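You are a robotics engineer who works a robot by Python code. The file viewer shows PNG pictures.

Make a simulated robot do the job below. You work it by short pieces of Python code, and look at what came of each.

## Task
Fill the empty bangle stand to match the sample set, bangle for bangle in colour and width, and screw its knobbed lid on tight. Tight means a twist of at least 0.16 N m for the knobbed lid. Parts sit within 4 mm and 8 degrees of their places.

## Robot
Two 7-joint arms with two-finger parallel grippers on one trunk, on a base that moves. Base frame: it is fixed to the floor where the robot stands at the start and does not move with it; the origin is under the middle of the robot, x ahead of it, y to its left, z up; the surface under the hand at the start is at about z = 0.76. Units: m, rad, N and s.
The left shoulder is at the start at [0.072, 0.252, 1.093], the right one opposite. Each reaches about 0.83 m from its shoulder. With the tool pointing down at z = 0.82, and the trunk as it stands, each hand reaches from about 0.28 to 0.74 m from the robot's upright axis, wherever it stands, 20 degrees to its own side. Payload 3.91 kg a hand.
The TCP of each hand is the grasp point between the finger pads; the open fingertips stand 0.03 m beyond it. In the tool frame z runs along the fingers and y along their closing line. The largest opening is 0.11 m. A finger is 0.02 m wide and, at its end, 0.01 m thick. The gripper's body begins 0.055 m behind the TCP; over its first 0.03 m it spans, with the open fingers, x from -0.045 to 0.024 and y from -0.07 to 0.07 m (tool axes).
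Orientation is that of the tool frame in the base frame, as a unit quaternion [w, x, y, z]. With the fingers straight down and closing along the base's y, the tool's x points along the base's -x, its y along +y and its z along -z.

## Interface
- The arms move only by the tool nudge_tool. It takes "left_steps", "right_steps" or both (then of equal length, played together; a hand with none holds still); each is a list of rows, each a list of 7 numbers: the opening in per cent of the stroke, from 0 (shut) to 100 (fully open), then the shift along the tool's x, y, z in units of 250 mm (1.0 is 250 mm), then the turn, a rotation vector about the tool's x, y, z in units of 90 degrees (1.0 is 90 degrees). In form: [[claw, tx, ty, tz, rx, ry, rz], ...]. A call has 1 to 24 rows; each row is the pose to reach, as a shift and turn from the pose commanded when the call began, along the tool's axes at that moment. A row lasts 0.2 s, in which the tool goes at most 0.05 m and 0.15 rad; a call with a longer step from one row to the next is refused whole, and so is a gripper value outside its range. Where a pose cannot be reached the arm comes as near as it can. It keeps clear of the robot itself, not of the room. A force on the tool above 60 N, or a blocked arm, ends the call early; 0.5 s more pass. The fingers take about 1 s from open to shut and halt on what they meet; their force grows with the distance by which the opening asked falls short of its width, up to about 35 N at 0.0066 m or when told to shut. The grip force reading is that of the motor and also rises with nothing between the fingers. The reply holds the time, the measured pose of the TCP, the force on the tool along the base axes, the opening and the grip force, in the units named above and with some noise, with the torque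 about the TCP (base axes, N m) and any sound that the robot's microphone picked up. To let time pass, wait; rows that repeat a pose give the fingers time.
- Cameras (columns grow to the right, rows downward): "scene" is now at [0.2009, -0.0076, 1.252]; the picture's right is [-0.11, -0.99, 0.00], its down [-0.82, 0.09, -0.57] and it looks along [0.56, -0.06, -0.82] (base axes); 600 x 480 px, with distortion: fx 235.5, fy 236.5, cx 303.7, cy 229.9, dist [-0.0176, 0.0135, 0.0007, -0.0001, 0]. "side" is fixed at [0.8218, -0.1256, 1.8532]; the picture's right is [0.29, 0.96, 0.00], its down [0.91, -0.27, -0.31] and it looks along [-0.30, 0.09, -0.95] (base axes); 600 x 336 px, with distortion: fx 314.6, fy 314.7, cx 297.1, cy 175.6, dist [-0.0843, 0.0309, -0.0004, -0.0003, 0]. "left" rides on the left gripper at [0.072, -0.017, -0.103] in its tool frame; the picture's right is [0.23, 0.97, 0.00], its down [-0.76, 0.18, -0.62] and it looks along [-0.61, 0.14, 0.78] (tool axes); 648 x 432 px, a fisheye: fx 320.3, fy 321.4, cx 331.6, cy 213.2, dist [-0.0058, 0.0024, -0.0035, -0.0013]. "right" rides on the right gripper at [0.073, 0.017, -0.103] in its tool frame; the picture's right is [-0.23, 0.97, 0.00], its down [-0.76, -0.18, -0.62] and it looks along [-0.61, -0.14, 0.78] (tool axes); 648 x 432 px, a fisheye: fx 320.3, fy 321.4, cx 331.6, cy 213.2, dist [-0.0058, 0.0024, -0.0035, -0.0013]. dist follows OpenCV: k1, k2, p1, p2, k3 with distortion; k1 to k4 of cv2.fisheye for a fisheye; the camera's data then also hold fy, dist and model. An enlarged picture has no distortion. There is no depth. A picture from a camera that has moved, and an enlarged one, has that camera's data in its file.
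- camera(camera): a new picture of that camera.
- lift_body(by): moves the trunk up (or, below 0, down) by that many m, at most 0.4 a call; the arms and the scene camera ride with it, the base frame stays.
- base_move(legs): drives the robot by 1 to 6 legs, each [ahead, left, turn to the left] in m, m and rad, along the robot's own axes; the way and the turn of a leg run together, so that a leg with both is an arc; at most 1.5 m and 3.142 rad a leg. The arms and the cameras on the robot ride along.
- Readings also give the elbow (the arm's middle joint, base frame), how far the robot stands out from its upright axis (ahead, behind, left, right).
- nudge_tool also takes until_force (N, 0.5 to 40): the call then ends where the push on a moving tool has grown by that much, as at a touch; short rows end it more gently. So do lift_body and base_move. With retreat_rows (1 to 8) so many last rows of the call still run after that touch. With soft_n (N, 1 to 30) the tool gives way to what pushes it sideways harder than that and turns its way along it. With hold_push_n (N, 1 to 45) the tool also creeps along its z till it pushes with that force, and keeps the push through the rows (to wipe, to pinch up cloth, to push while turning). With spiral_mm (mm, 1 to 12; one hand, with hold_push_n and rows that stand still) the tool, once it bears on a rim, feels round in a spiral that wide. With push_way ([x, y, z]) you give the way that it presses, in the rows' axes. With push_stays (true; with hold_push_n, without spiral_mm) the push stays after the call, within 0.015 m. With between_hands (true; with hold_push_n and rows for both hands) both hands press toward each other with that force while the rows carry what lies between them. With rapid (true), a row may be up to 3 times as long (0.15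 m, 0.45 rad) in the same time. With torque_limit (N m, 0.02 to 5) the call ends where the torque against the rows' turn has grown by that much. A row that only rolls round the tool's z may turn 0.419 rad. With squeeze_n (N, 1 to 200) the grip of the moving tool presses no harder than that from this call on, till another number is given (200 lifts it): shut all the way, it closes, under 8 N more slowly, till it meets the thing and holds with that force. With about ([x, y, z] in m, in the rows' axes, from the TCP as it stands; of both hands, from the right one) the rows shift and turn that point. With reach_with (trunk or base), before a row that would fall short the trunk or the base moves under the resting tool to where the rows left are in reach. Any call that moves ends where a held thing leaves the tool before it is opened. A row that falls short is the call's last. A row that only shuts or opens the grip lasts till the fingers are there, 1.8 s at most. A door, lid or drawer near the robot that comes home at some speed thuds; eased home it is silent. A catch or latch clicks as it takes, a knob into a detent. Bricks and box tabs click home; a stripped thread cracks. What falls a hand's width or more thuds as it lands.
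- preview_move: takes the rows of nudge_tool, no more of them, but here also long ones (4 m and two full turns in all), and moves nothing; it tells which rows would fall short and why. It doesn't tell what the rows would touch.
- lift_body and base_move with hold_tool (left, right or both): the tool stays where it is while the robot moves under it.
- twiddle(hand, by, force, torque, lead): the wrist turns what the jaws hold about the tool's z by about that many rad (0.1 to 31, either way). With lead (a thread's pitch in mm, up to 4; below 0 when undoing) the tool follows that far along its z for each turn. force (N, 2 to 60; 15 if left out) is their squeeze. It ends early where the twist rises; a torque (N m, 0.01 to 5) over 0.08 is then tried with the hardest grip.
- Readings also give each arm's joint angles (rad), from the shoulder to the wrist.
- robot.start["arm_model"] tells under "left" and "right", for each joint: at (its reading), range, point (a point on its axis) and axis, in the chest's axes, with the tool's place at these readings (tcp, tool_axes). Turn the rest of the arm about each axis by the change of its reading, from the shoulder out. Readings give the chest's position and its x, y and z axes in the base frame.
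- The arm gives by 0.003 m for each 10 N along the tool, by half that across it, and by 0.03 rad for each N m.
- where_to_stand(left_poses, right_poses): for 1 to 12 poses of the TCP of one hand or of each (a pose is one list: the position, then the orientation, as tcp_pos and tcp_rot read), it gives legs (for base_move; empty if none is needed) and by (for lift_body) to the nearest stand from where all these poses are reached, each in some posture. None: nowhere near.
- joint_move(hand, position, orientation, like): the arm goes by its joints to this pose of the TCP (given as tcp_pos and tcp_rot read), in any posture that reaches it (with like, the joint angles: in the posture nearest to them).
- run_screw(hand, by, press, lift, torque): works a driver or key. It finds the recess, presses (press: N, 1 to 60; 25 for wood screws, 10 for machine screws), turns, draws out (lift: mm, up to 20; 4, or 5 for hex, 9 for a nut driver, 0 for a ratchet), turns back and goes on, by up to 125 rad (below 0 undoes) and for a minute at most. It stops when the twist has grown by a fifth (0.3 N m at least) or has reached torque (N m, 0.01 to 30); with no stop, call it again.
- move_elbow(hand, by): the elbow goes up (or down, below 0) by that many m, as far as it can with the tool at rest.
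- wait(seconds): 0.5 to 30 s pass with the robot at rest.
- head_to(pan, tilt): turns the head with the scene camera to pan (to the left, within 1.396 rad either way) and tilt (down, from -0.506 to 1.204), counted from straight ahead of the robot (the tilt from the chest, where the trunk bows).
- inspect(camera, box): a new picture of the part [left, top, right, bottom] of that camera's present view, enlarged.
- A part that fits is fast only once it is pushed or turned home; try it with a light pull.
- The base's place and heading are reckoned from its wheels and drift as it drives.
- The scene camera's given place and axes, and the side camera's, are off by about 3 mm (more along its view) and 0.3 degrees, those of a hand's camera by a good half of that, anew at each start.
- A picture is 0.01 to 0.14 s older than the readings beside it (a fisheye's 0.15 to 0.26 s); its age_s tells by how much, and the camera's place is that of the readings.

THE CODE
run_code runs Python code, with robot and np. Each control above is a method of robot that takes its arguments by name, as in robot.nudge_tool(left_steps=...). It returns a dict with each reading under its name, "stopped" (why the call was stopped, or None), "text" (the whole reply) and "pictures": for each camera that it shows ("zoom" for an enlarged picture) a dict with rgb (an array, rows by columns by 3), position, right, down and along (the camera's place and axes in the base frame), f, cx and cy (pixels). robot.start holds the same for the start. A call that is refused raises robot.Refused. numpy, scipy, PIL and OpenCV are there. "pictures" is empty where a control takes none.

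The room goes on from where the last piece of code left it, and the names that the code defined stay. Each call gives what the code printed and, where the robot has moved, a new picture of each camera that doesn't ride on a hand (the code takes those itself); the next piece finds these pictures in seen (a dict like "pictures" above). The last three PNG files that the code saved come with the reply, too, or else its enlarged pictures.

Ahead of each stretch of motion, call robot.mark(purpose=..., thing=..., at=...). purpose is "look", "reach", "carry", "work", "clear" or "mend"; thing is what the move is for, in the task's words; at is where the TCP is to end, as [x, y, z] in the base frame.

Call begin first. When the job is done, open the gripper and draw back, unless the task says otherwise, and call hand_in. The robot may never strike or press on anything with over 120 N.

Request:
begin()

```text
The code runs in /workdir/runs/start0.
t: 0.0
left_tcp_pos: [0.4705, 0.0743, 1.0614]
left_tcp_rot: [0.0, -0.001, 1.0, 0.0]
left_ft_force: [0.1, 0.4, 0.2]
left_wrist_torque: [0.01, 0.02, -0.03]
left_finger_gap: 0.1099
left_finger_force: 0.0
left_joint angles: [2.269, 0.398, -1.306, 1.719, -1.358, 1.869, -1.766]
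left_elbow: [0.3839, 0.3564, 1.1567]
right_tcp_pos: [0.3611, -0.2382, 1.1286]
right_tcp_rot: [0.0, 0.0, 1.0, 0.001]
right_ft_force: [0.4, -0.3, 0.2]
right_wrist_torque: [-0.01, 0.01, 0.02]
right_finger_gap: 0.1102
right_finger_force: 0.0
right_joint angles: [0.33, 2.421, 0.682, 2.117, 2.454, -1.405, 0.86]
right_elbow: [0.1466, -0.4589, 1.3471]
trunk travel left (down, up): [-0.357, 0.157]
robot x, y, heading: [0.0019, -0.0002, -0.002]
stands out: [0.514, 0.304, 0.422, 0.536]
chest position: [0.0552, -0.0004, 1.1029]
chest axes: [[0.8638, 0.0, -0.5038], [0.0, 1.0, 0.0], [0.5038, 0.0, 0.8638]]
head pan, tilt: [-0.106, 0.967]
at 0 s; pictures: scene, side
```

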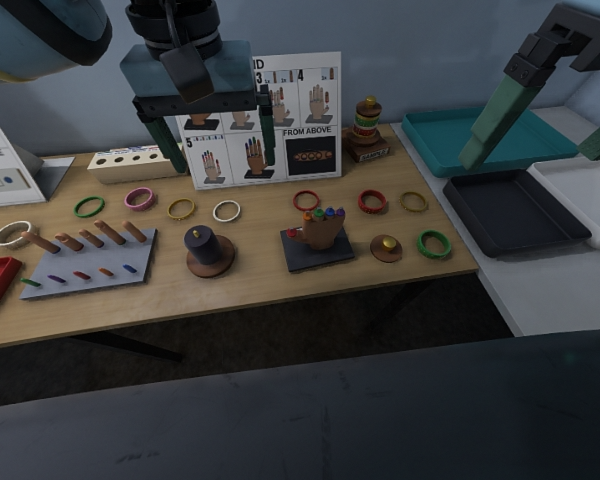

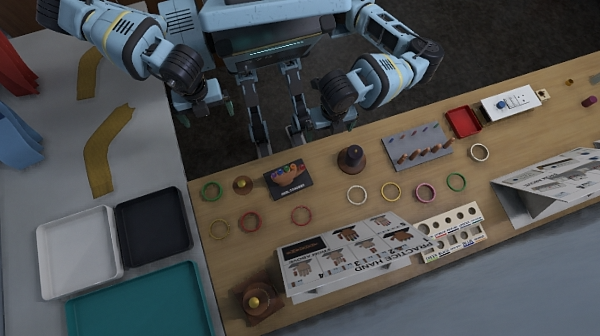

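```python
from PIL import Image
print(robot.start.keys())
for k,p in robot.start['pictures'].items():
    print(k,{a:b for a,b in p.items() if a!='rgb'})
z1=robot.inspect(camera='scene',box=[330,85,410,170])
z2=robot.inspect(camera='scene',box=[160,185,280,285])
z3=robot.inspect(camera='scene',box=[340,175,470,275])
for i,z in enumerate([z1,z2,z3]):
    p=z['pictures']['zoom']; print({a:b for a,b in p.items() if a!='rgb'},p['rgb'].shape)
    Image.fromarray(p['rgb']).save(f'z{i}.png')
```

```text
dict_keys(['stopped', 'text', 't', 'left_tcp_pos', 'left_tcp_rot', 'left_ft_force', 'left_wrist_torque', 'left_finger_gap', 'left_finger_force', 'left_joint angles', 'left_elbow', 'right_tcp_pos', 'right_tcp_rot', 'right_ft_force', 'right_wrist_torque', 'right_finger_gap', 'right_finger_force', 'right_joint angles', 'right_elbow', 'trunk travel left (down, up)', 'robot x, y, heading', 'stands out', 'chest position', 'chest axes', 'head pan, tilt', 'pictures', 'arm_model'])
scene {'position': array([ 0.2009, -0.0076,  1.252 ]), 'right': array([-0.1065, -0.9943,  0.    ]), 'down': array([-0.8187,  0.0877, -0.5675]), 'along': array([ 0.5643, -0.0604, -0.8234]), 'f': 235.5, 'cx': 303.7, 'cy': 229.9, 'fy': 236.5, 'dist': array([-0.0176,  0.0135,  0.0007, -0.0001,  0.    ]), 'model': 'radial', 'age_s': 0.079}
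right {'position': array([ 0.2877, -0.2204,  1.2316]), 'right': array([0.2262, 0.9741, 0.    ]), 'down': array([ 0.7609, -0.1768,  0.6244]), 'along': array([ 0.6082, -0.1412, -0.7811]), 'f': 320.3, 'cx': 331.6, 'cy': 213.2, 'fy': 321.4, 'dist': array([-0.0058,  0.0024, -0.0035, -0.0013]), 'model': 'fisheye', 'age_s': 0.237}
left {'position': array([0.3967, 0.0557, 1.1648]), 'right': array([-2.260e-01,  9.741e-01,  2.000e-04]), 'down': array([0.7606, 0.1764, 0.6248]), 'along': array([ 0.6086,  0.1414, -0.7808]), 'f': 320.3, 'cx': 331.6, 'cy': 213.2, 'fy': 321.4, 'dist': array([-0.0058,  0.0024, -0.0035, -0.0013]), 'model': 'fisheye', 'age_s': 0.2}
side {'position': array([ 0.8218, -0.1256,  1.8532]), 'right': array([0.2871, 0.9579, 0.    ]), 'down': array([ 0.9107, -0.2729, -0.3101]), 'along': array([-0.2971,  0.089 , -0.9507]), 'f': 314.6, 'cx': 297.1, 'cy': 175.6, 'fy': 314.7, 'dist': array([-0.0843,  0.0309, -0.0004, -0.0003,  0.    ]), 'model': 'radial', 'age_s': 0.084}
{'position': array([ 0.2009, -0.0076,  1.252 ]), 'right': array([-0.1065, -0.9943,  0.    ]), 'down': array([-0.8187,  0.0877, -0.5675]), 'along': array([ 0.5643, -0.0604, -0.8234]), 'f': 1317.4, 'cx': -73.1, 'cy': 813.1, 'age_s': 0.079} (479, 600, 3)
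{'position': array([ 0.2009, -0.0076,  1.252 ]), 'right': array([-0.1065, -0.9943,  0.    ]), 'down': array([-0.8187,  0.0877, -0.5675]), 'along': array([ 0.5643, -0.0604, -0.8234]), 'f': 1127.2, 'cx': 702.3, 'cy': 215.3, 'age_s': 0.079} (479, 600, 3)
{'position': array([ 0.2009, -0.0076,  1.252 ]), 'right': array([-0.1065, -0.9943,  0.    ]), 'down': array([-0.8187,  0.0877, -0.5675]), 'along': array([ 0.5643, -0.0604, -0.8234]), 'f': 1078.6, 'cx': -166.2, 'cy': 262.2, 'age_s': 0.079} (479, 600, 3)
at 0 s; pictures: z0.png, z1.png, z2.png
```

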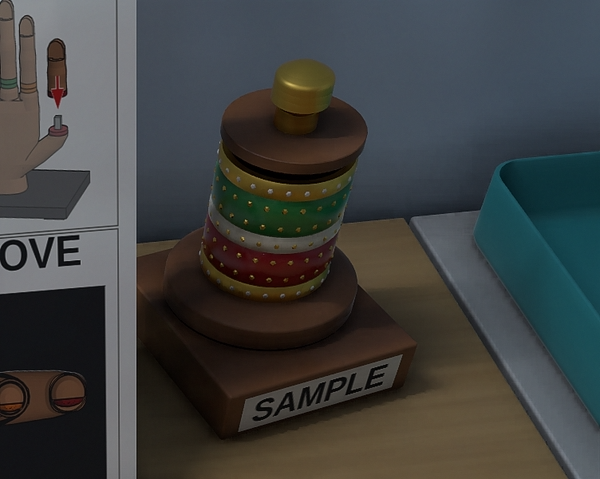

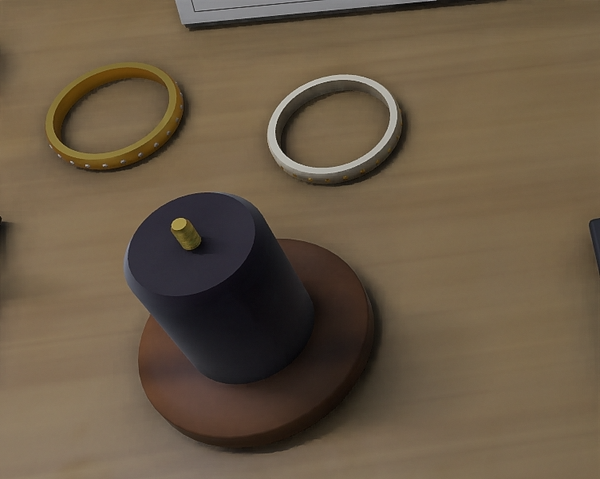

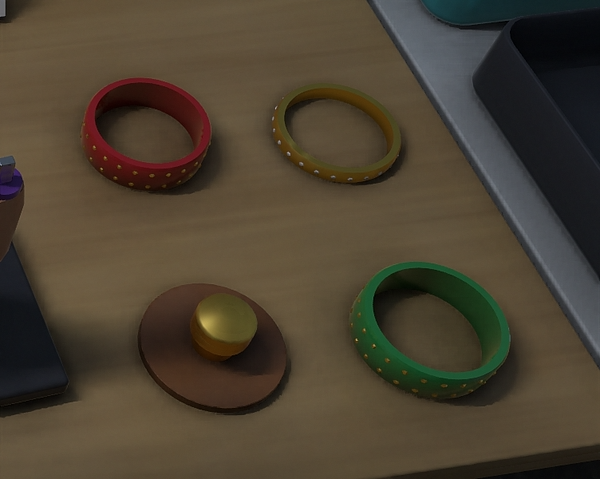

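```python
def zoom(cam,box,name):
    z=robot.inspect(camera=cam,box=box); p=z['pictures']['zoom']
    Image.fromarray(p['rgb']).save(name+'.png'); return p
zs_sample=zoom('scene',[340,95,395,150],'z0')
zs_l=zoom('scene',[0,175,160,270],'z1')
zs_m=zoom('scene',[270,175,370,275],'z2')
```

```text
at 0 s; pictures: z0.png, z1.png, z2.png
```

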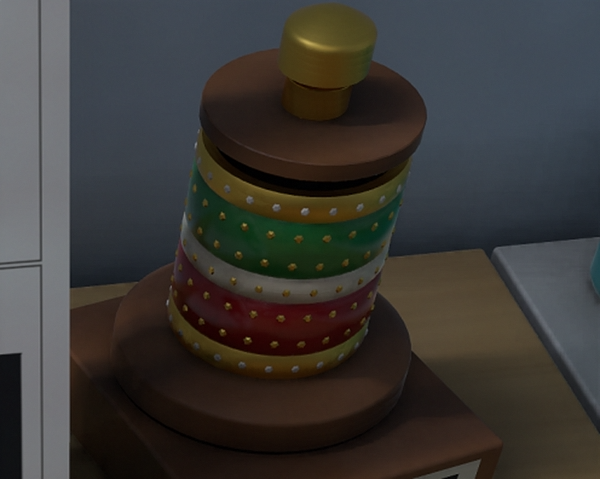

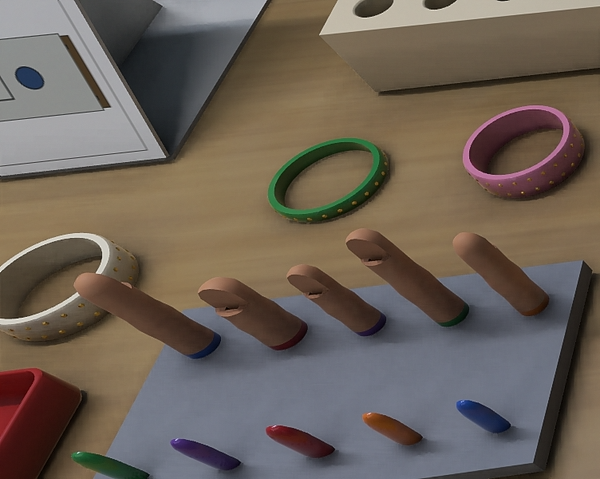

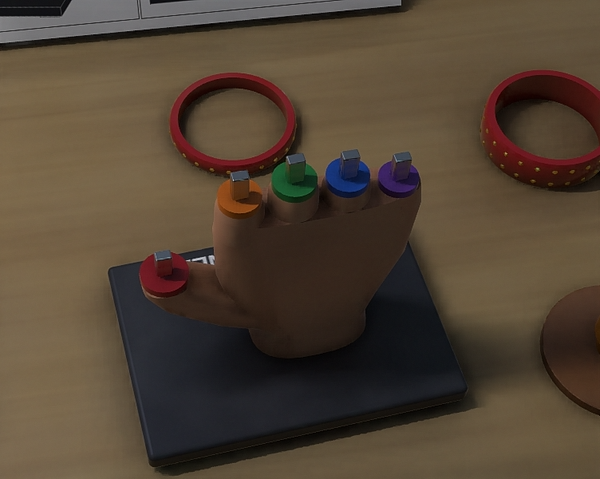

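```python
Image.fromarray(robot.start['pictures']['left']['rgb']).save('l.png')
Image.fromarray(robot.start['pictures']['right']['rgb']).save('r.png')
zz=zoom('side',[185,130,505,336],'z2')
print(robot.start['arm_model'])
```

```text
{'left': {'at': [2.26893, 0.39724, -1.30603, 1.71985, -1.35804, 1.86942, -1.7661], 'range': [[-1.15192, 2.96706], [-0.40143, 2.56563], [-2.56563, 2.56563], [0.03491, 2.51327], [-2.86234, 2.86234], [-2.00713, 2.00713], [-3.00197, 3.00197]], 'point': [[0.02, 0.182, 0.0], [0.02, 0.252, 0.0], [0.0905, 0.2906, 0.0592], [0.2586, 0.3541, 0.2105], [0.2813, 0.2694, 0.2642], [0.2837, 0.0735, 0.3368], [0.3114, 0.0735, 0.2893]], 'axis': [[0.0, -1.0, 0.0], [-0.6428, 0.0, 0.7661], [-0.7064, -0.3869, -0.5927], [0.6979, -0.2413, -0.6743], [-0.0116, 0.9376, -0.3476], [0.8473, 0.1938, 0.4945], [-0.5041, 0.0001, 0.8636]], 'slides': [False, False, False, False, False, False, False], 'tcp': [0.3795, 0.0735, 0.1727], 'tool_axes': [[-0.8636, 0.0002, -0.5041], [0.0002, 1.0, 0.0], [0.5041, -0.0001, -0.8636]]}, 'right': {'at': [0.33039, 2.4199, 0.68295, 2.11778, 2.45323, -1.40569, 0.86062], 'range': [[-1.15192, 2.96706], [-0.40143, 2.56563], [-2.56563, 2.56563], [0.03491, 2.51327], [-2.86234, 2.86234], [-2.00713, 2.00713], [-3.00197, 3.00197]], 'point': [[0.02, -0.182, 0.0], [0.02, -0.252, 0.0], [-0.0043, -0.318, 0.0709], [-0.0431, -0.4576, 0.2557], [0.0227, -0.3936, 0.3019], [0.156, -0.2373, 0.34], [0.1837, -0.2373, 0.2925]], 'axis': [[0.0, -1.0, 0.0], [-0.9459, 0.0, -0.3245], [-0.2436, -0.6606, 0.7101], [-0.7632, 0.5824, 0.28], [0.6379, 0.7482, 0.1825], [0.655, -0.6517, 0.3825], [0.5044, 0.0002, -0.8635]], 'slides': [False, False, False, False, False, False, False], 'tcp': [0.2518, -0.2373, 0.176], 'tool_axes': [[-0.8635, -0.0003, -0.5044], [-0.0003, 1.0, 0.0], [0.5044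, 0.0002, -0.8635]]}}
at 0 s; pictures: l.png, r.png, z2.png
```

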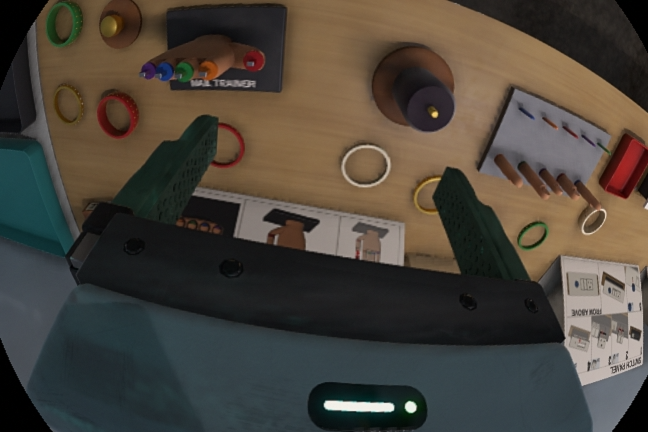

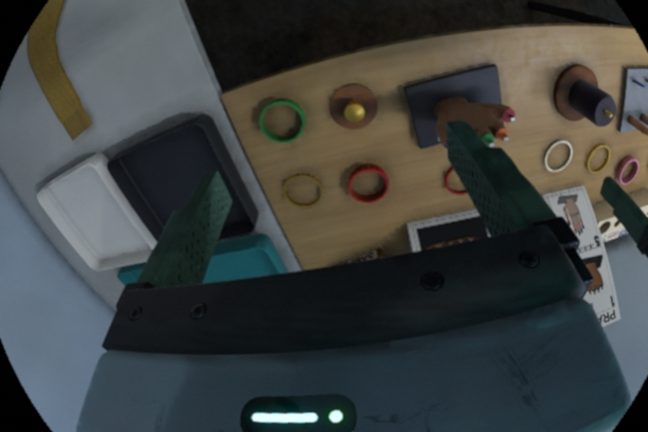

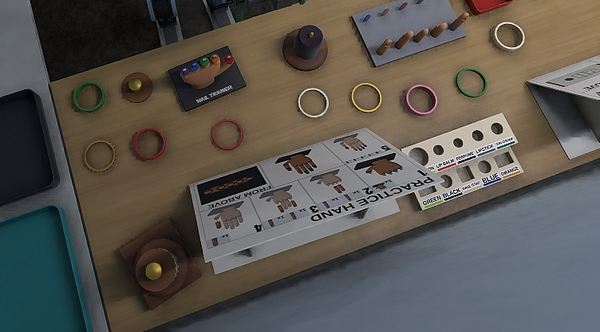

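```python
import cv2
from scipy.spatial.transform import Rotation as Rot
from scipy.optimize import least_squares
def ray(p,u,v):
    fx=p['f']; fy=p.get('fy',fx)
    K=np.array([[fx,0,p['cx']],[0,fy,p['cy']],[0,0,1.]])
    pt=np.array([[[u,v]]],float)
    if p.get('model')=='fisheye': x,y=cv2.fisheye.undistortPoints(pt,K,np.array(p['dist']))[0,0]
    elif p.get('model')=='radial': x,y=cv2.undistortPoints(pt,K,np.array(p['dist']))[0,0]
    else: x,y=(u-p['cx'])/fx,(v-p['cy'])/fy
    d=np.array(p['right'])*x+np.array(p['down'])*y+np.array(p['along']); return d/np.linalg.norm(d)
def hit(p,u,v,z):
    d=ray(p,u,v); o=np.array(p['position']); return o+d*(z-o[2])/d[2]
def proj(p,P):
    P=np.atleast_2d(P)-np.array(p['position'])
    c=np.stack([P@p['right'],P@p['down'],P@p['along']],1)
    fx=p['f']; fy=p.get('fy',fx)
    K=np.array([[fx,0,p['cx']],[0,fy,p['cy']],[0,0,1.]])
    if p.get('model')=='fisheye': return cv2.fisheye.projectPoints(c[None].astype(float),np.zeros(3),np.zeros(3),K,np.array(p['dist']))[0][0]
    if p.get('model')=='radial': return cv2.projectPoints(c.astype(float),np.zeros(3),np.zeros(3),K,np.array(p['dist']))[0][:,0]
    return np.stack([c[:,0]/c[:,2]*fx+p['cx'],c[:,1]/c[:,2]*fy+p['cy']],1)
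def tri(obs):
    A=np.zeros((3,3));b=np.zeros(3)
    for p,u,v in obs:
        d=ray(p,u,v);M=np.eye(3)-np.outer(d,d);A+=M;b+=M@p['position']
    X=np.linalg.solve(A,b)
    return X,[np.linalg.norm(np.cross(X-p['position'],ray(p,u,v))) for p,u,v in obs]
P0=robot.start['pictures']
sc=P0['scene']; sd=P0['side']
items={'goldL':((181,208),(391,191)),'white':((227,210),(357,195)),'redW':((372,199),(249,222)),'goldR':((414,201),(219,229)),'greenW':((436,242),(211,191)),'knob':((390,243),(241,184)),'stud':((196,232),(353,156)),'sample':((370,99),(255,302))}
for k,(a,b) in items.items(): print(k,tri([(sc,*a),(sd,*b)]))
def zoomat(cam,P,size,name=None,pic=None):
    pic=pic or robot.camera(camera=cam)['pictures'][cam]
    P=np.array(P,float)
    pts=proj(pic,P+np.array([[size,0,0],[-size,0,0],[0,size,0],[0,-size,0],[0,0,size],[0,0,-size]]))
    H,W=pic['rgb'].shape[:2]
    box=[max(0,int(pts[:,0].min())),max(0,int(pts[:,1].min())),min(W,int(pts[:,0].max()+1)),min(H,int(pts[:,1].max()+1))]
    p=robot.inspect(camera=cam,box=box)['pictures']['zoom']
    if name: Image.fromarray(p['rgb']).save(name+'.png')
    return p
S0=tri([(sc,*items['stud'][0]),(sd,*items['stud'][1])])[0]
Zst={c:zoomat(c,[S0[0],S0[1],0.805],0.065,'st_'+c) for c in ['right','scene','side','left']}
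```

```text
goldL (array([0.63677807, 0.27854666, 0.77024377]), [np.float64(0.003421388920566428), np.float64(0.003421388920566373)])
white (array([0.61500172, 0.1550561 , 0.77205001]), [np.float64(0.003649761560997823), np.float64(0.0036497615609977986)])
redW (array([ 0.60035777, -0.23176324,  0.78506092]), [np.float64(0.0007460242684224945), np.float64(0.0007460242684225665)])
goldR (array([ 0.59038723, -0.34216834,  0.77595252]), [np.float64(0.005358875649583282), np.float64(0.005358875649583245)])
greenW (array([ 0.45370701, -0.33749531,  0.78878762]), [np.float64(0.005110007252482909), np.float64(0.005110007252482597)])
knob (array([ 0.46073069, -0.2292787 ,  0.791503  ]), [np.float64(0.00495757613771421), np.float64(0.004957576137714079)])
stud (array([0.49422109, 0.17833426, 0.85039757]), [np.float64(0.005754209827759235), np.float64(0.005754209827759328)])
sample (array([ 0.8513871 , -0.26087745,  0.91878119]), [np.float64(0.003263157250489271), np.float64(0.0032631572504890653)])
at 0 s; pictures: st_scene.png, st_side.png, st_left.png
```

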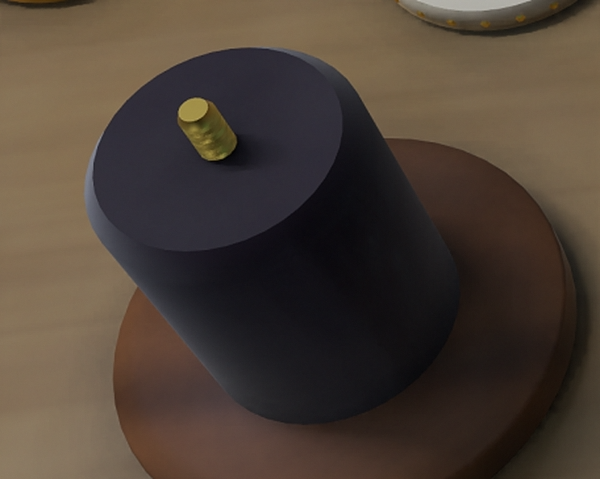

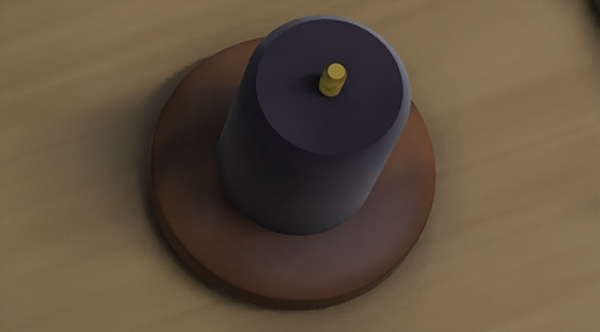

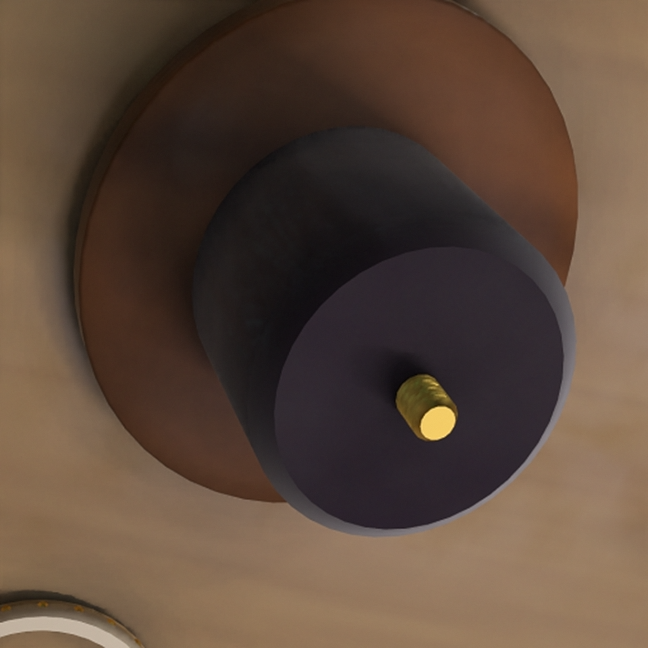

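```python
est={'goldL':[0.637,0.279,0.768],'white':[0.615,0.155,0.768],'redW':[0.603,-0.232,0.775],'goldR':[0.592,-0.342,0.768],'greenW':[0.46,-0.338,0.775],'lid':[0.46,-0.229,0.775],'redN':None}
est['redN']=list(hit(sc,306,200,0.768))
Z={}
for k,v in est.items():
    for c in ['scene','side','left','right']:
        try: Z[k,c]=zoomat(c,v,0.052,pic=P0[c])
        except Exception as e: print(k,c,e)
def sheet(ps,name,cols=2):
    W=max(p.shape[1] for p in ps);H=max(p.shape[0] for p in ps)
    rows=(len(ps)+cols-1)//cols
    im=np.zeros((rows*H,cols*W,3),np.uint8)
    for i,p in enumerate(ps):
        r,c=divmod(i,cols); im[r*H:r*H+p.shape[0],c*W:c*W+p.shape[1]]=p
    Image.fromarray(im).save(name+'.png'); print(name,W,H)
sheet([Z['lid',c]['rgb'] for c in ['scene','side','left','right']],'a')
sheet([Z['goldL',c]['rgb'] for c in ['scene','side','left','right']],'b')
sheet([Zst[c]['rgb'] for c in ['scene','side','left','right']],'c')
```

```text
a 648 648
b 648 648
c 648 648
at 0 s; pictures: a.png, b.png, c.png
```

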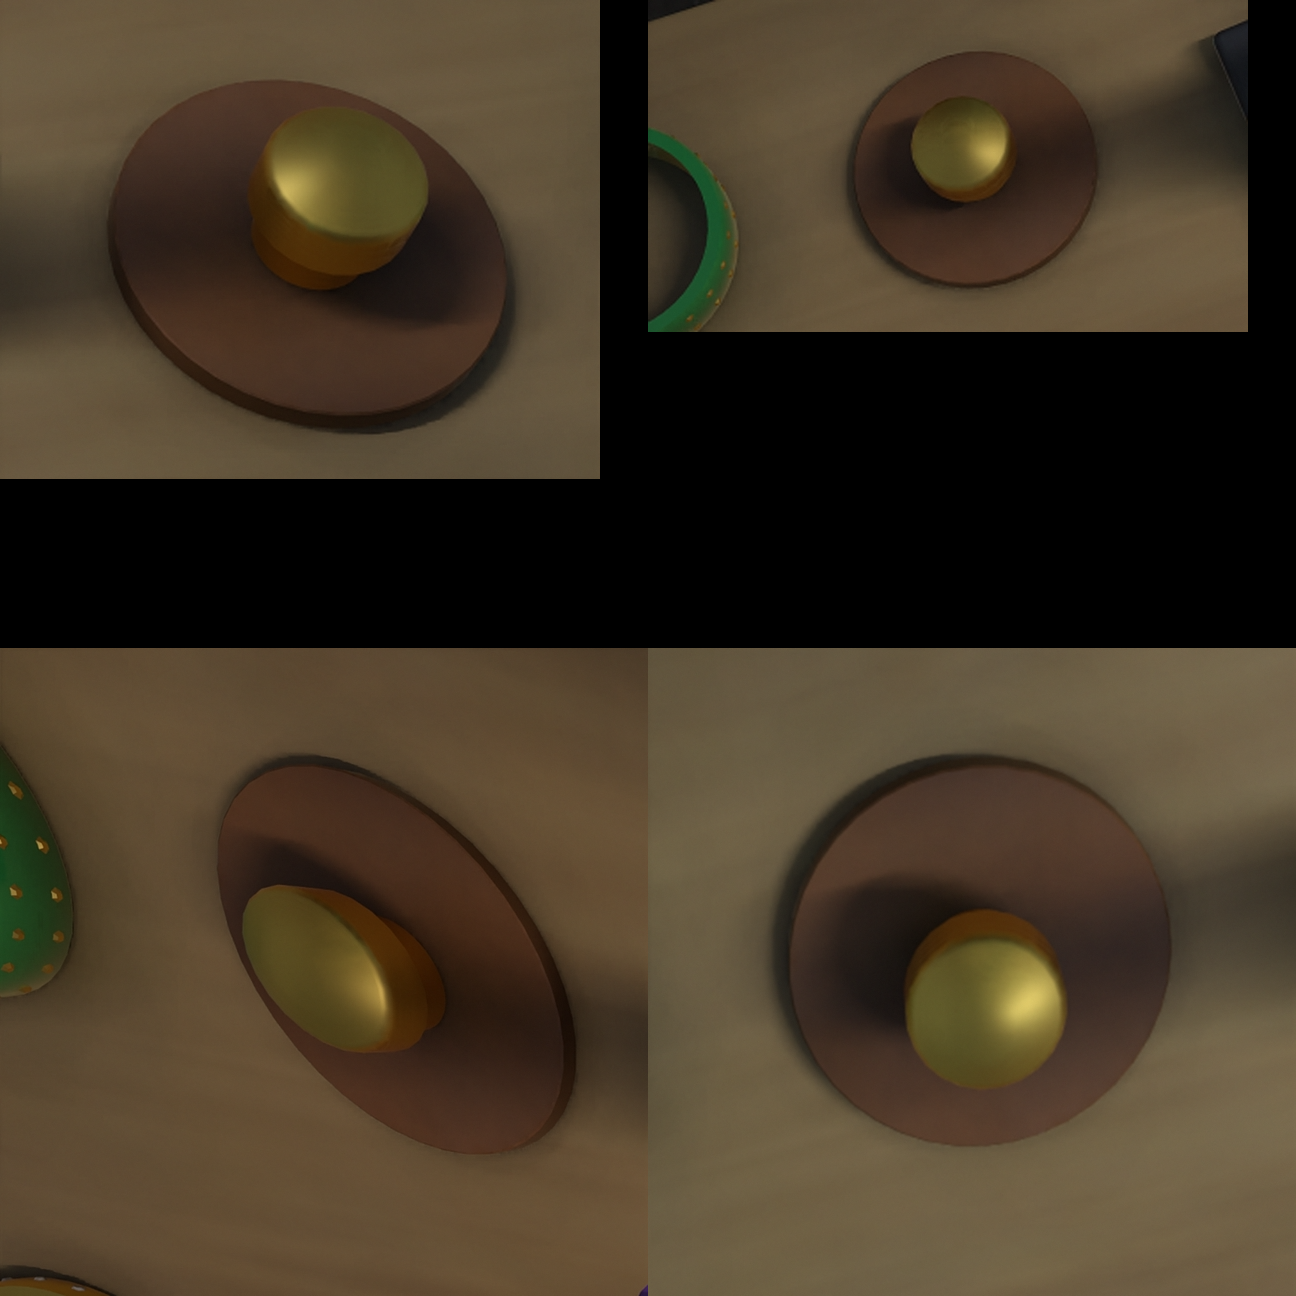

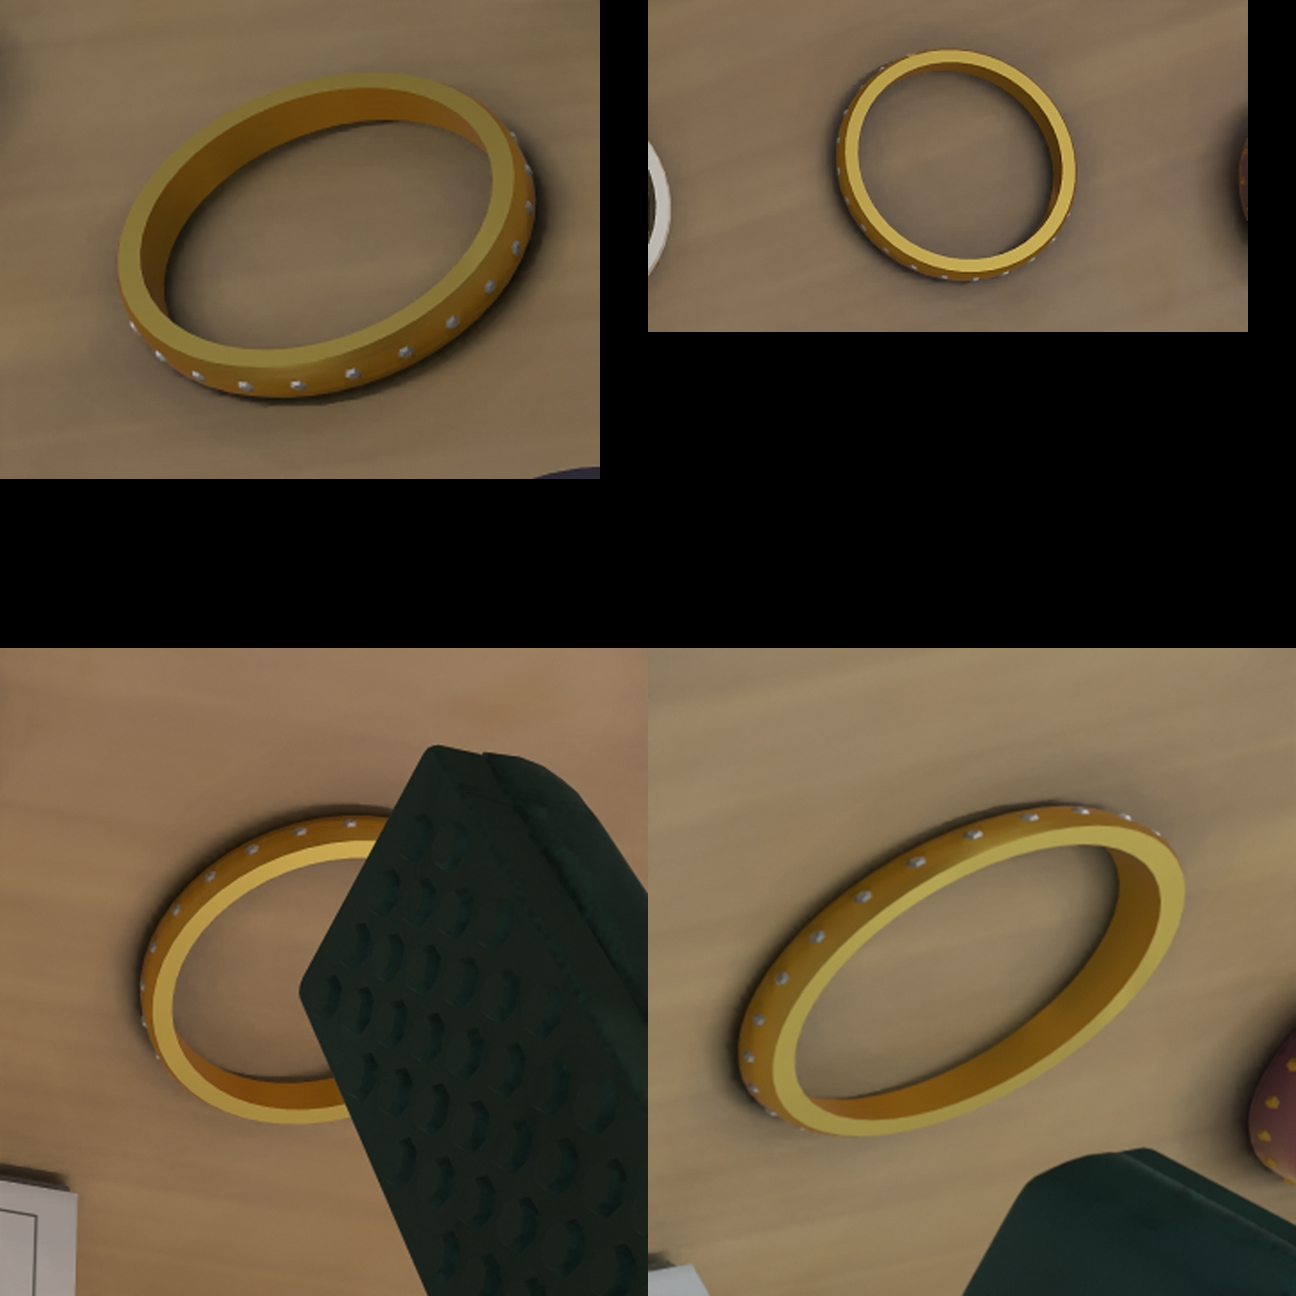

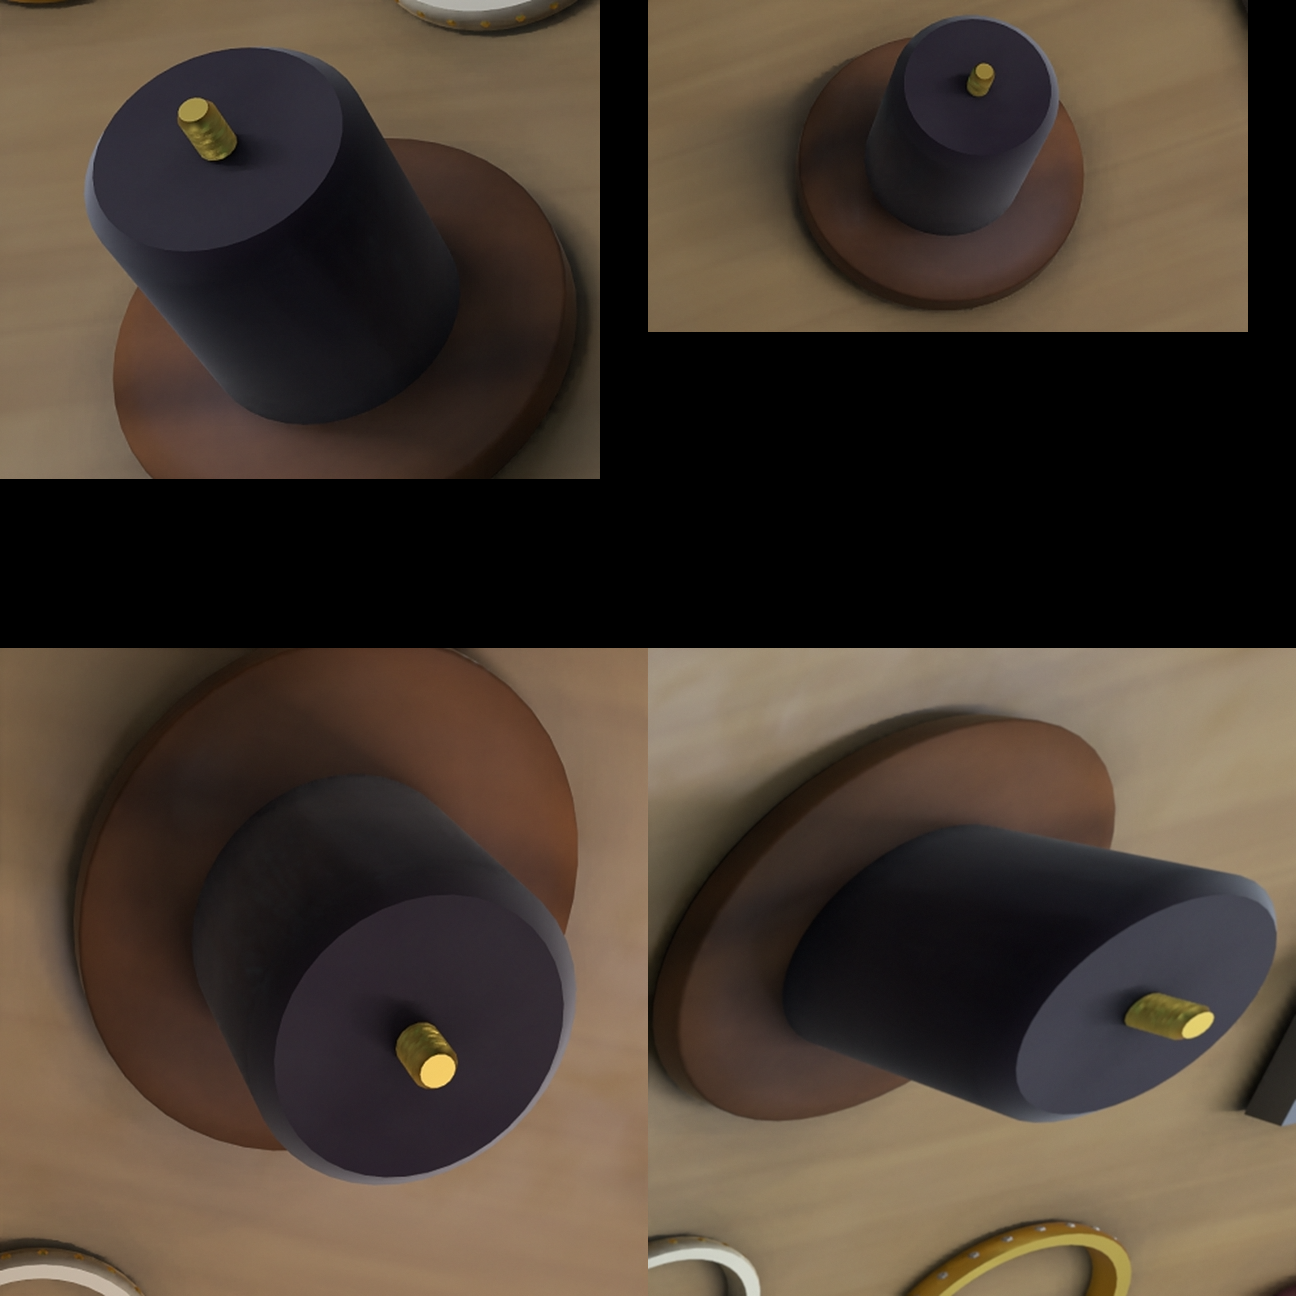

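```python
cams=['scene','side','left','right']
sheet([Z['white',c]['rgb'] for c in cams]+[Z['redW',c]['rgb'] for c in cams],'a',4)
sheet([Z['goldR',c]['rgb'] for c in cams]+[Z['greenW',c]['rgb'] for c in cams],'b',4)
print(tri([(Zst['scene'],193,110),(Zst['side'],336,72),(Zst['left'],437,423),(Zst['right'],550,377)]))
print(tri([(Zst['scene'],193,110),(Zst['left'],437,423),(Zst['right'],550,377)]))
print(tri([(Zst['left'],437,423),(Zst['right'],550,377)]))
```

```text
a 648 648
b 648 648
(array([0.4832065 , 0.1834938 , 0.86551356]), [np.float64(0.003638355642815106), np.float64(0.0023014946074665574), np.float64(0.0013895372519306395), np.float64(0.001865130431146949)])
(array([0.47978425, 0.17898149, 0.87147911]), [np.float64(0.0017962289805166357), np.float64(0.0018167821109077217), np.float64(0.0007776478133515221)])
(array([0.48096483, 0.18253888, 0.86786511]), [np.float64(0.0001425061596860758), np.float64(0.00014250615968592264)])
at 0 s; pictures: none, as the robot has not moved
```

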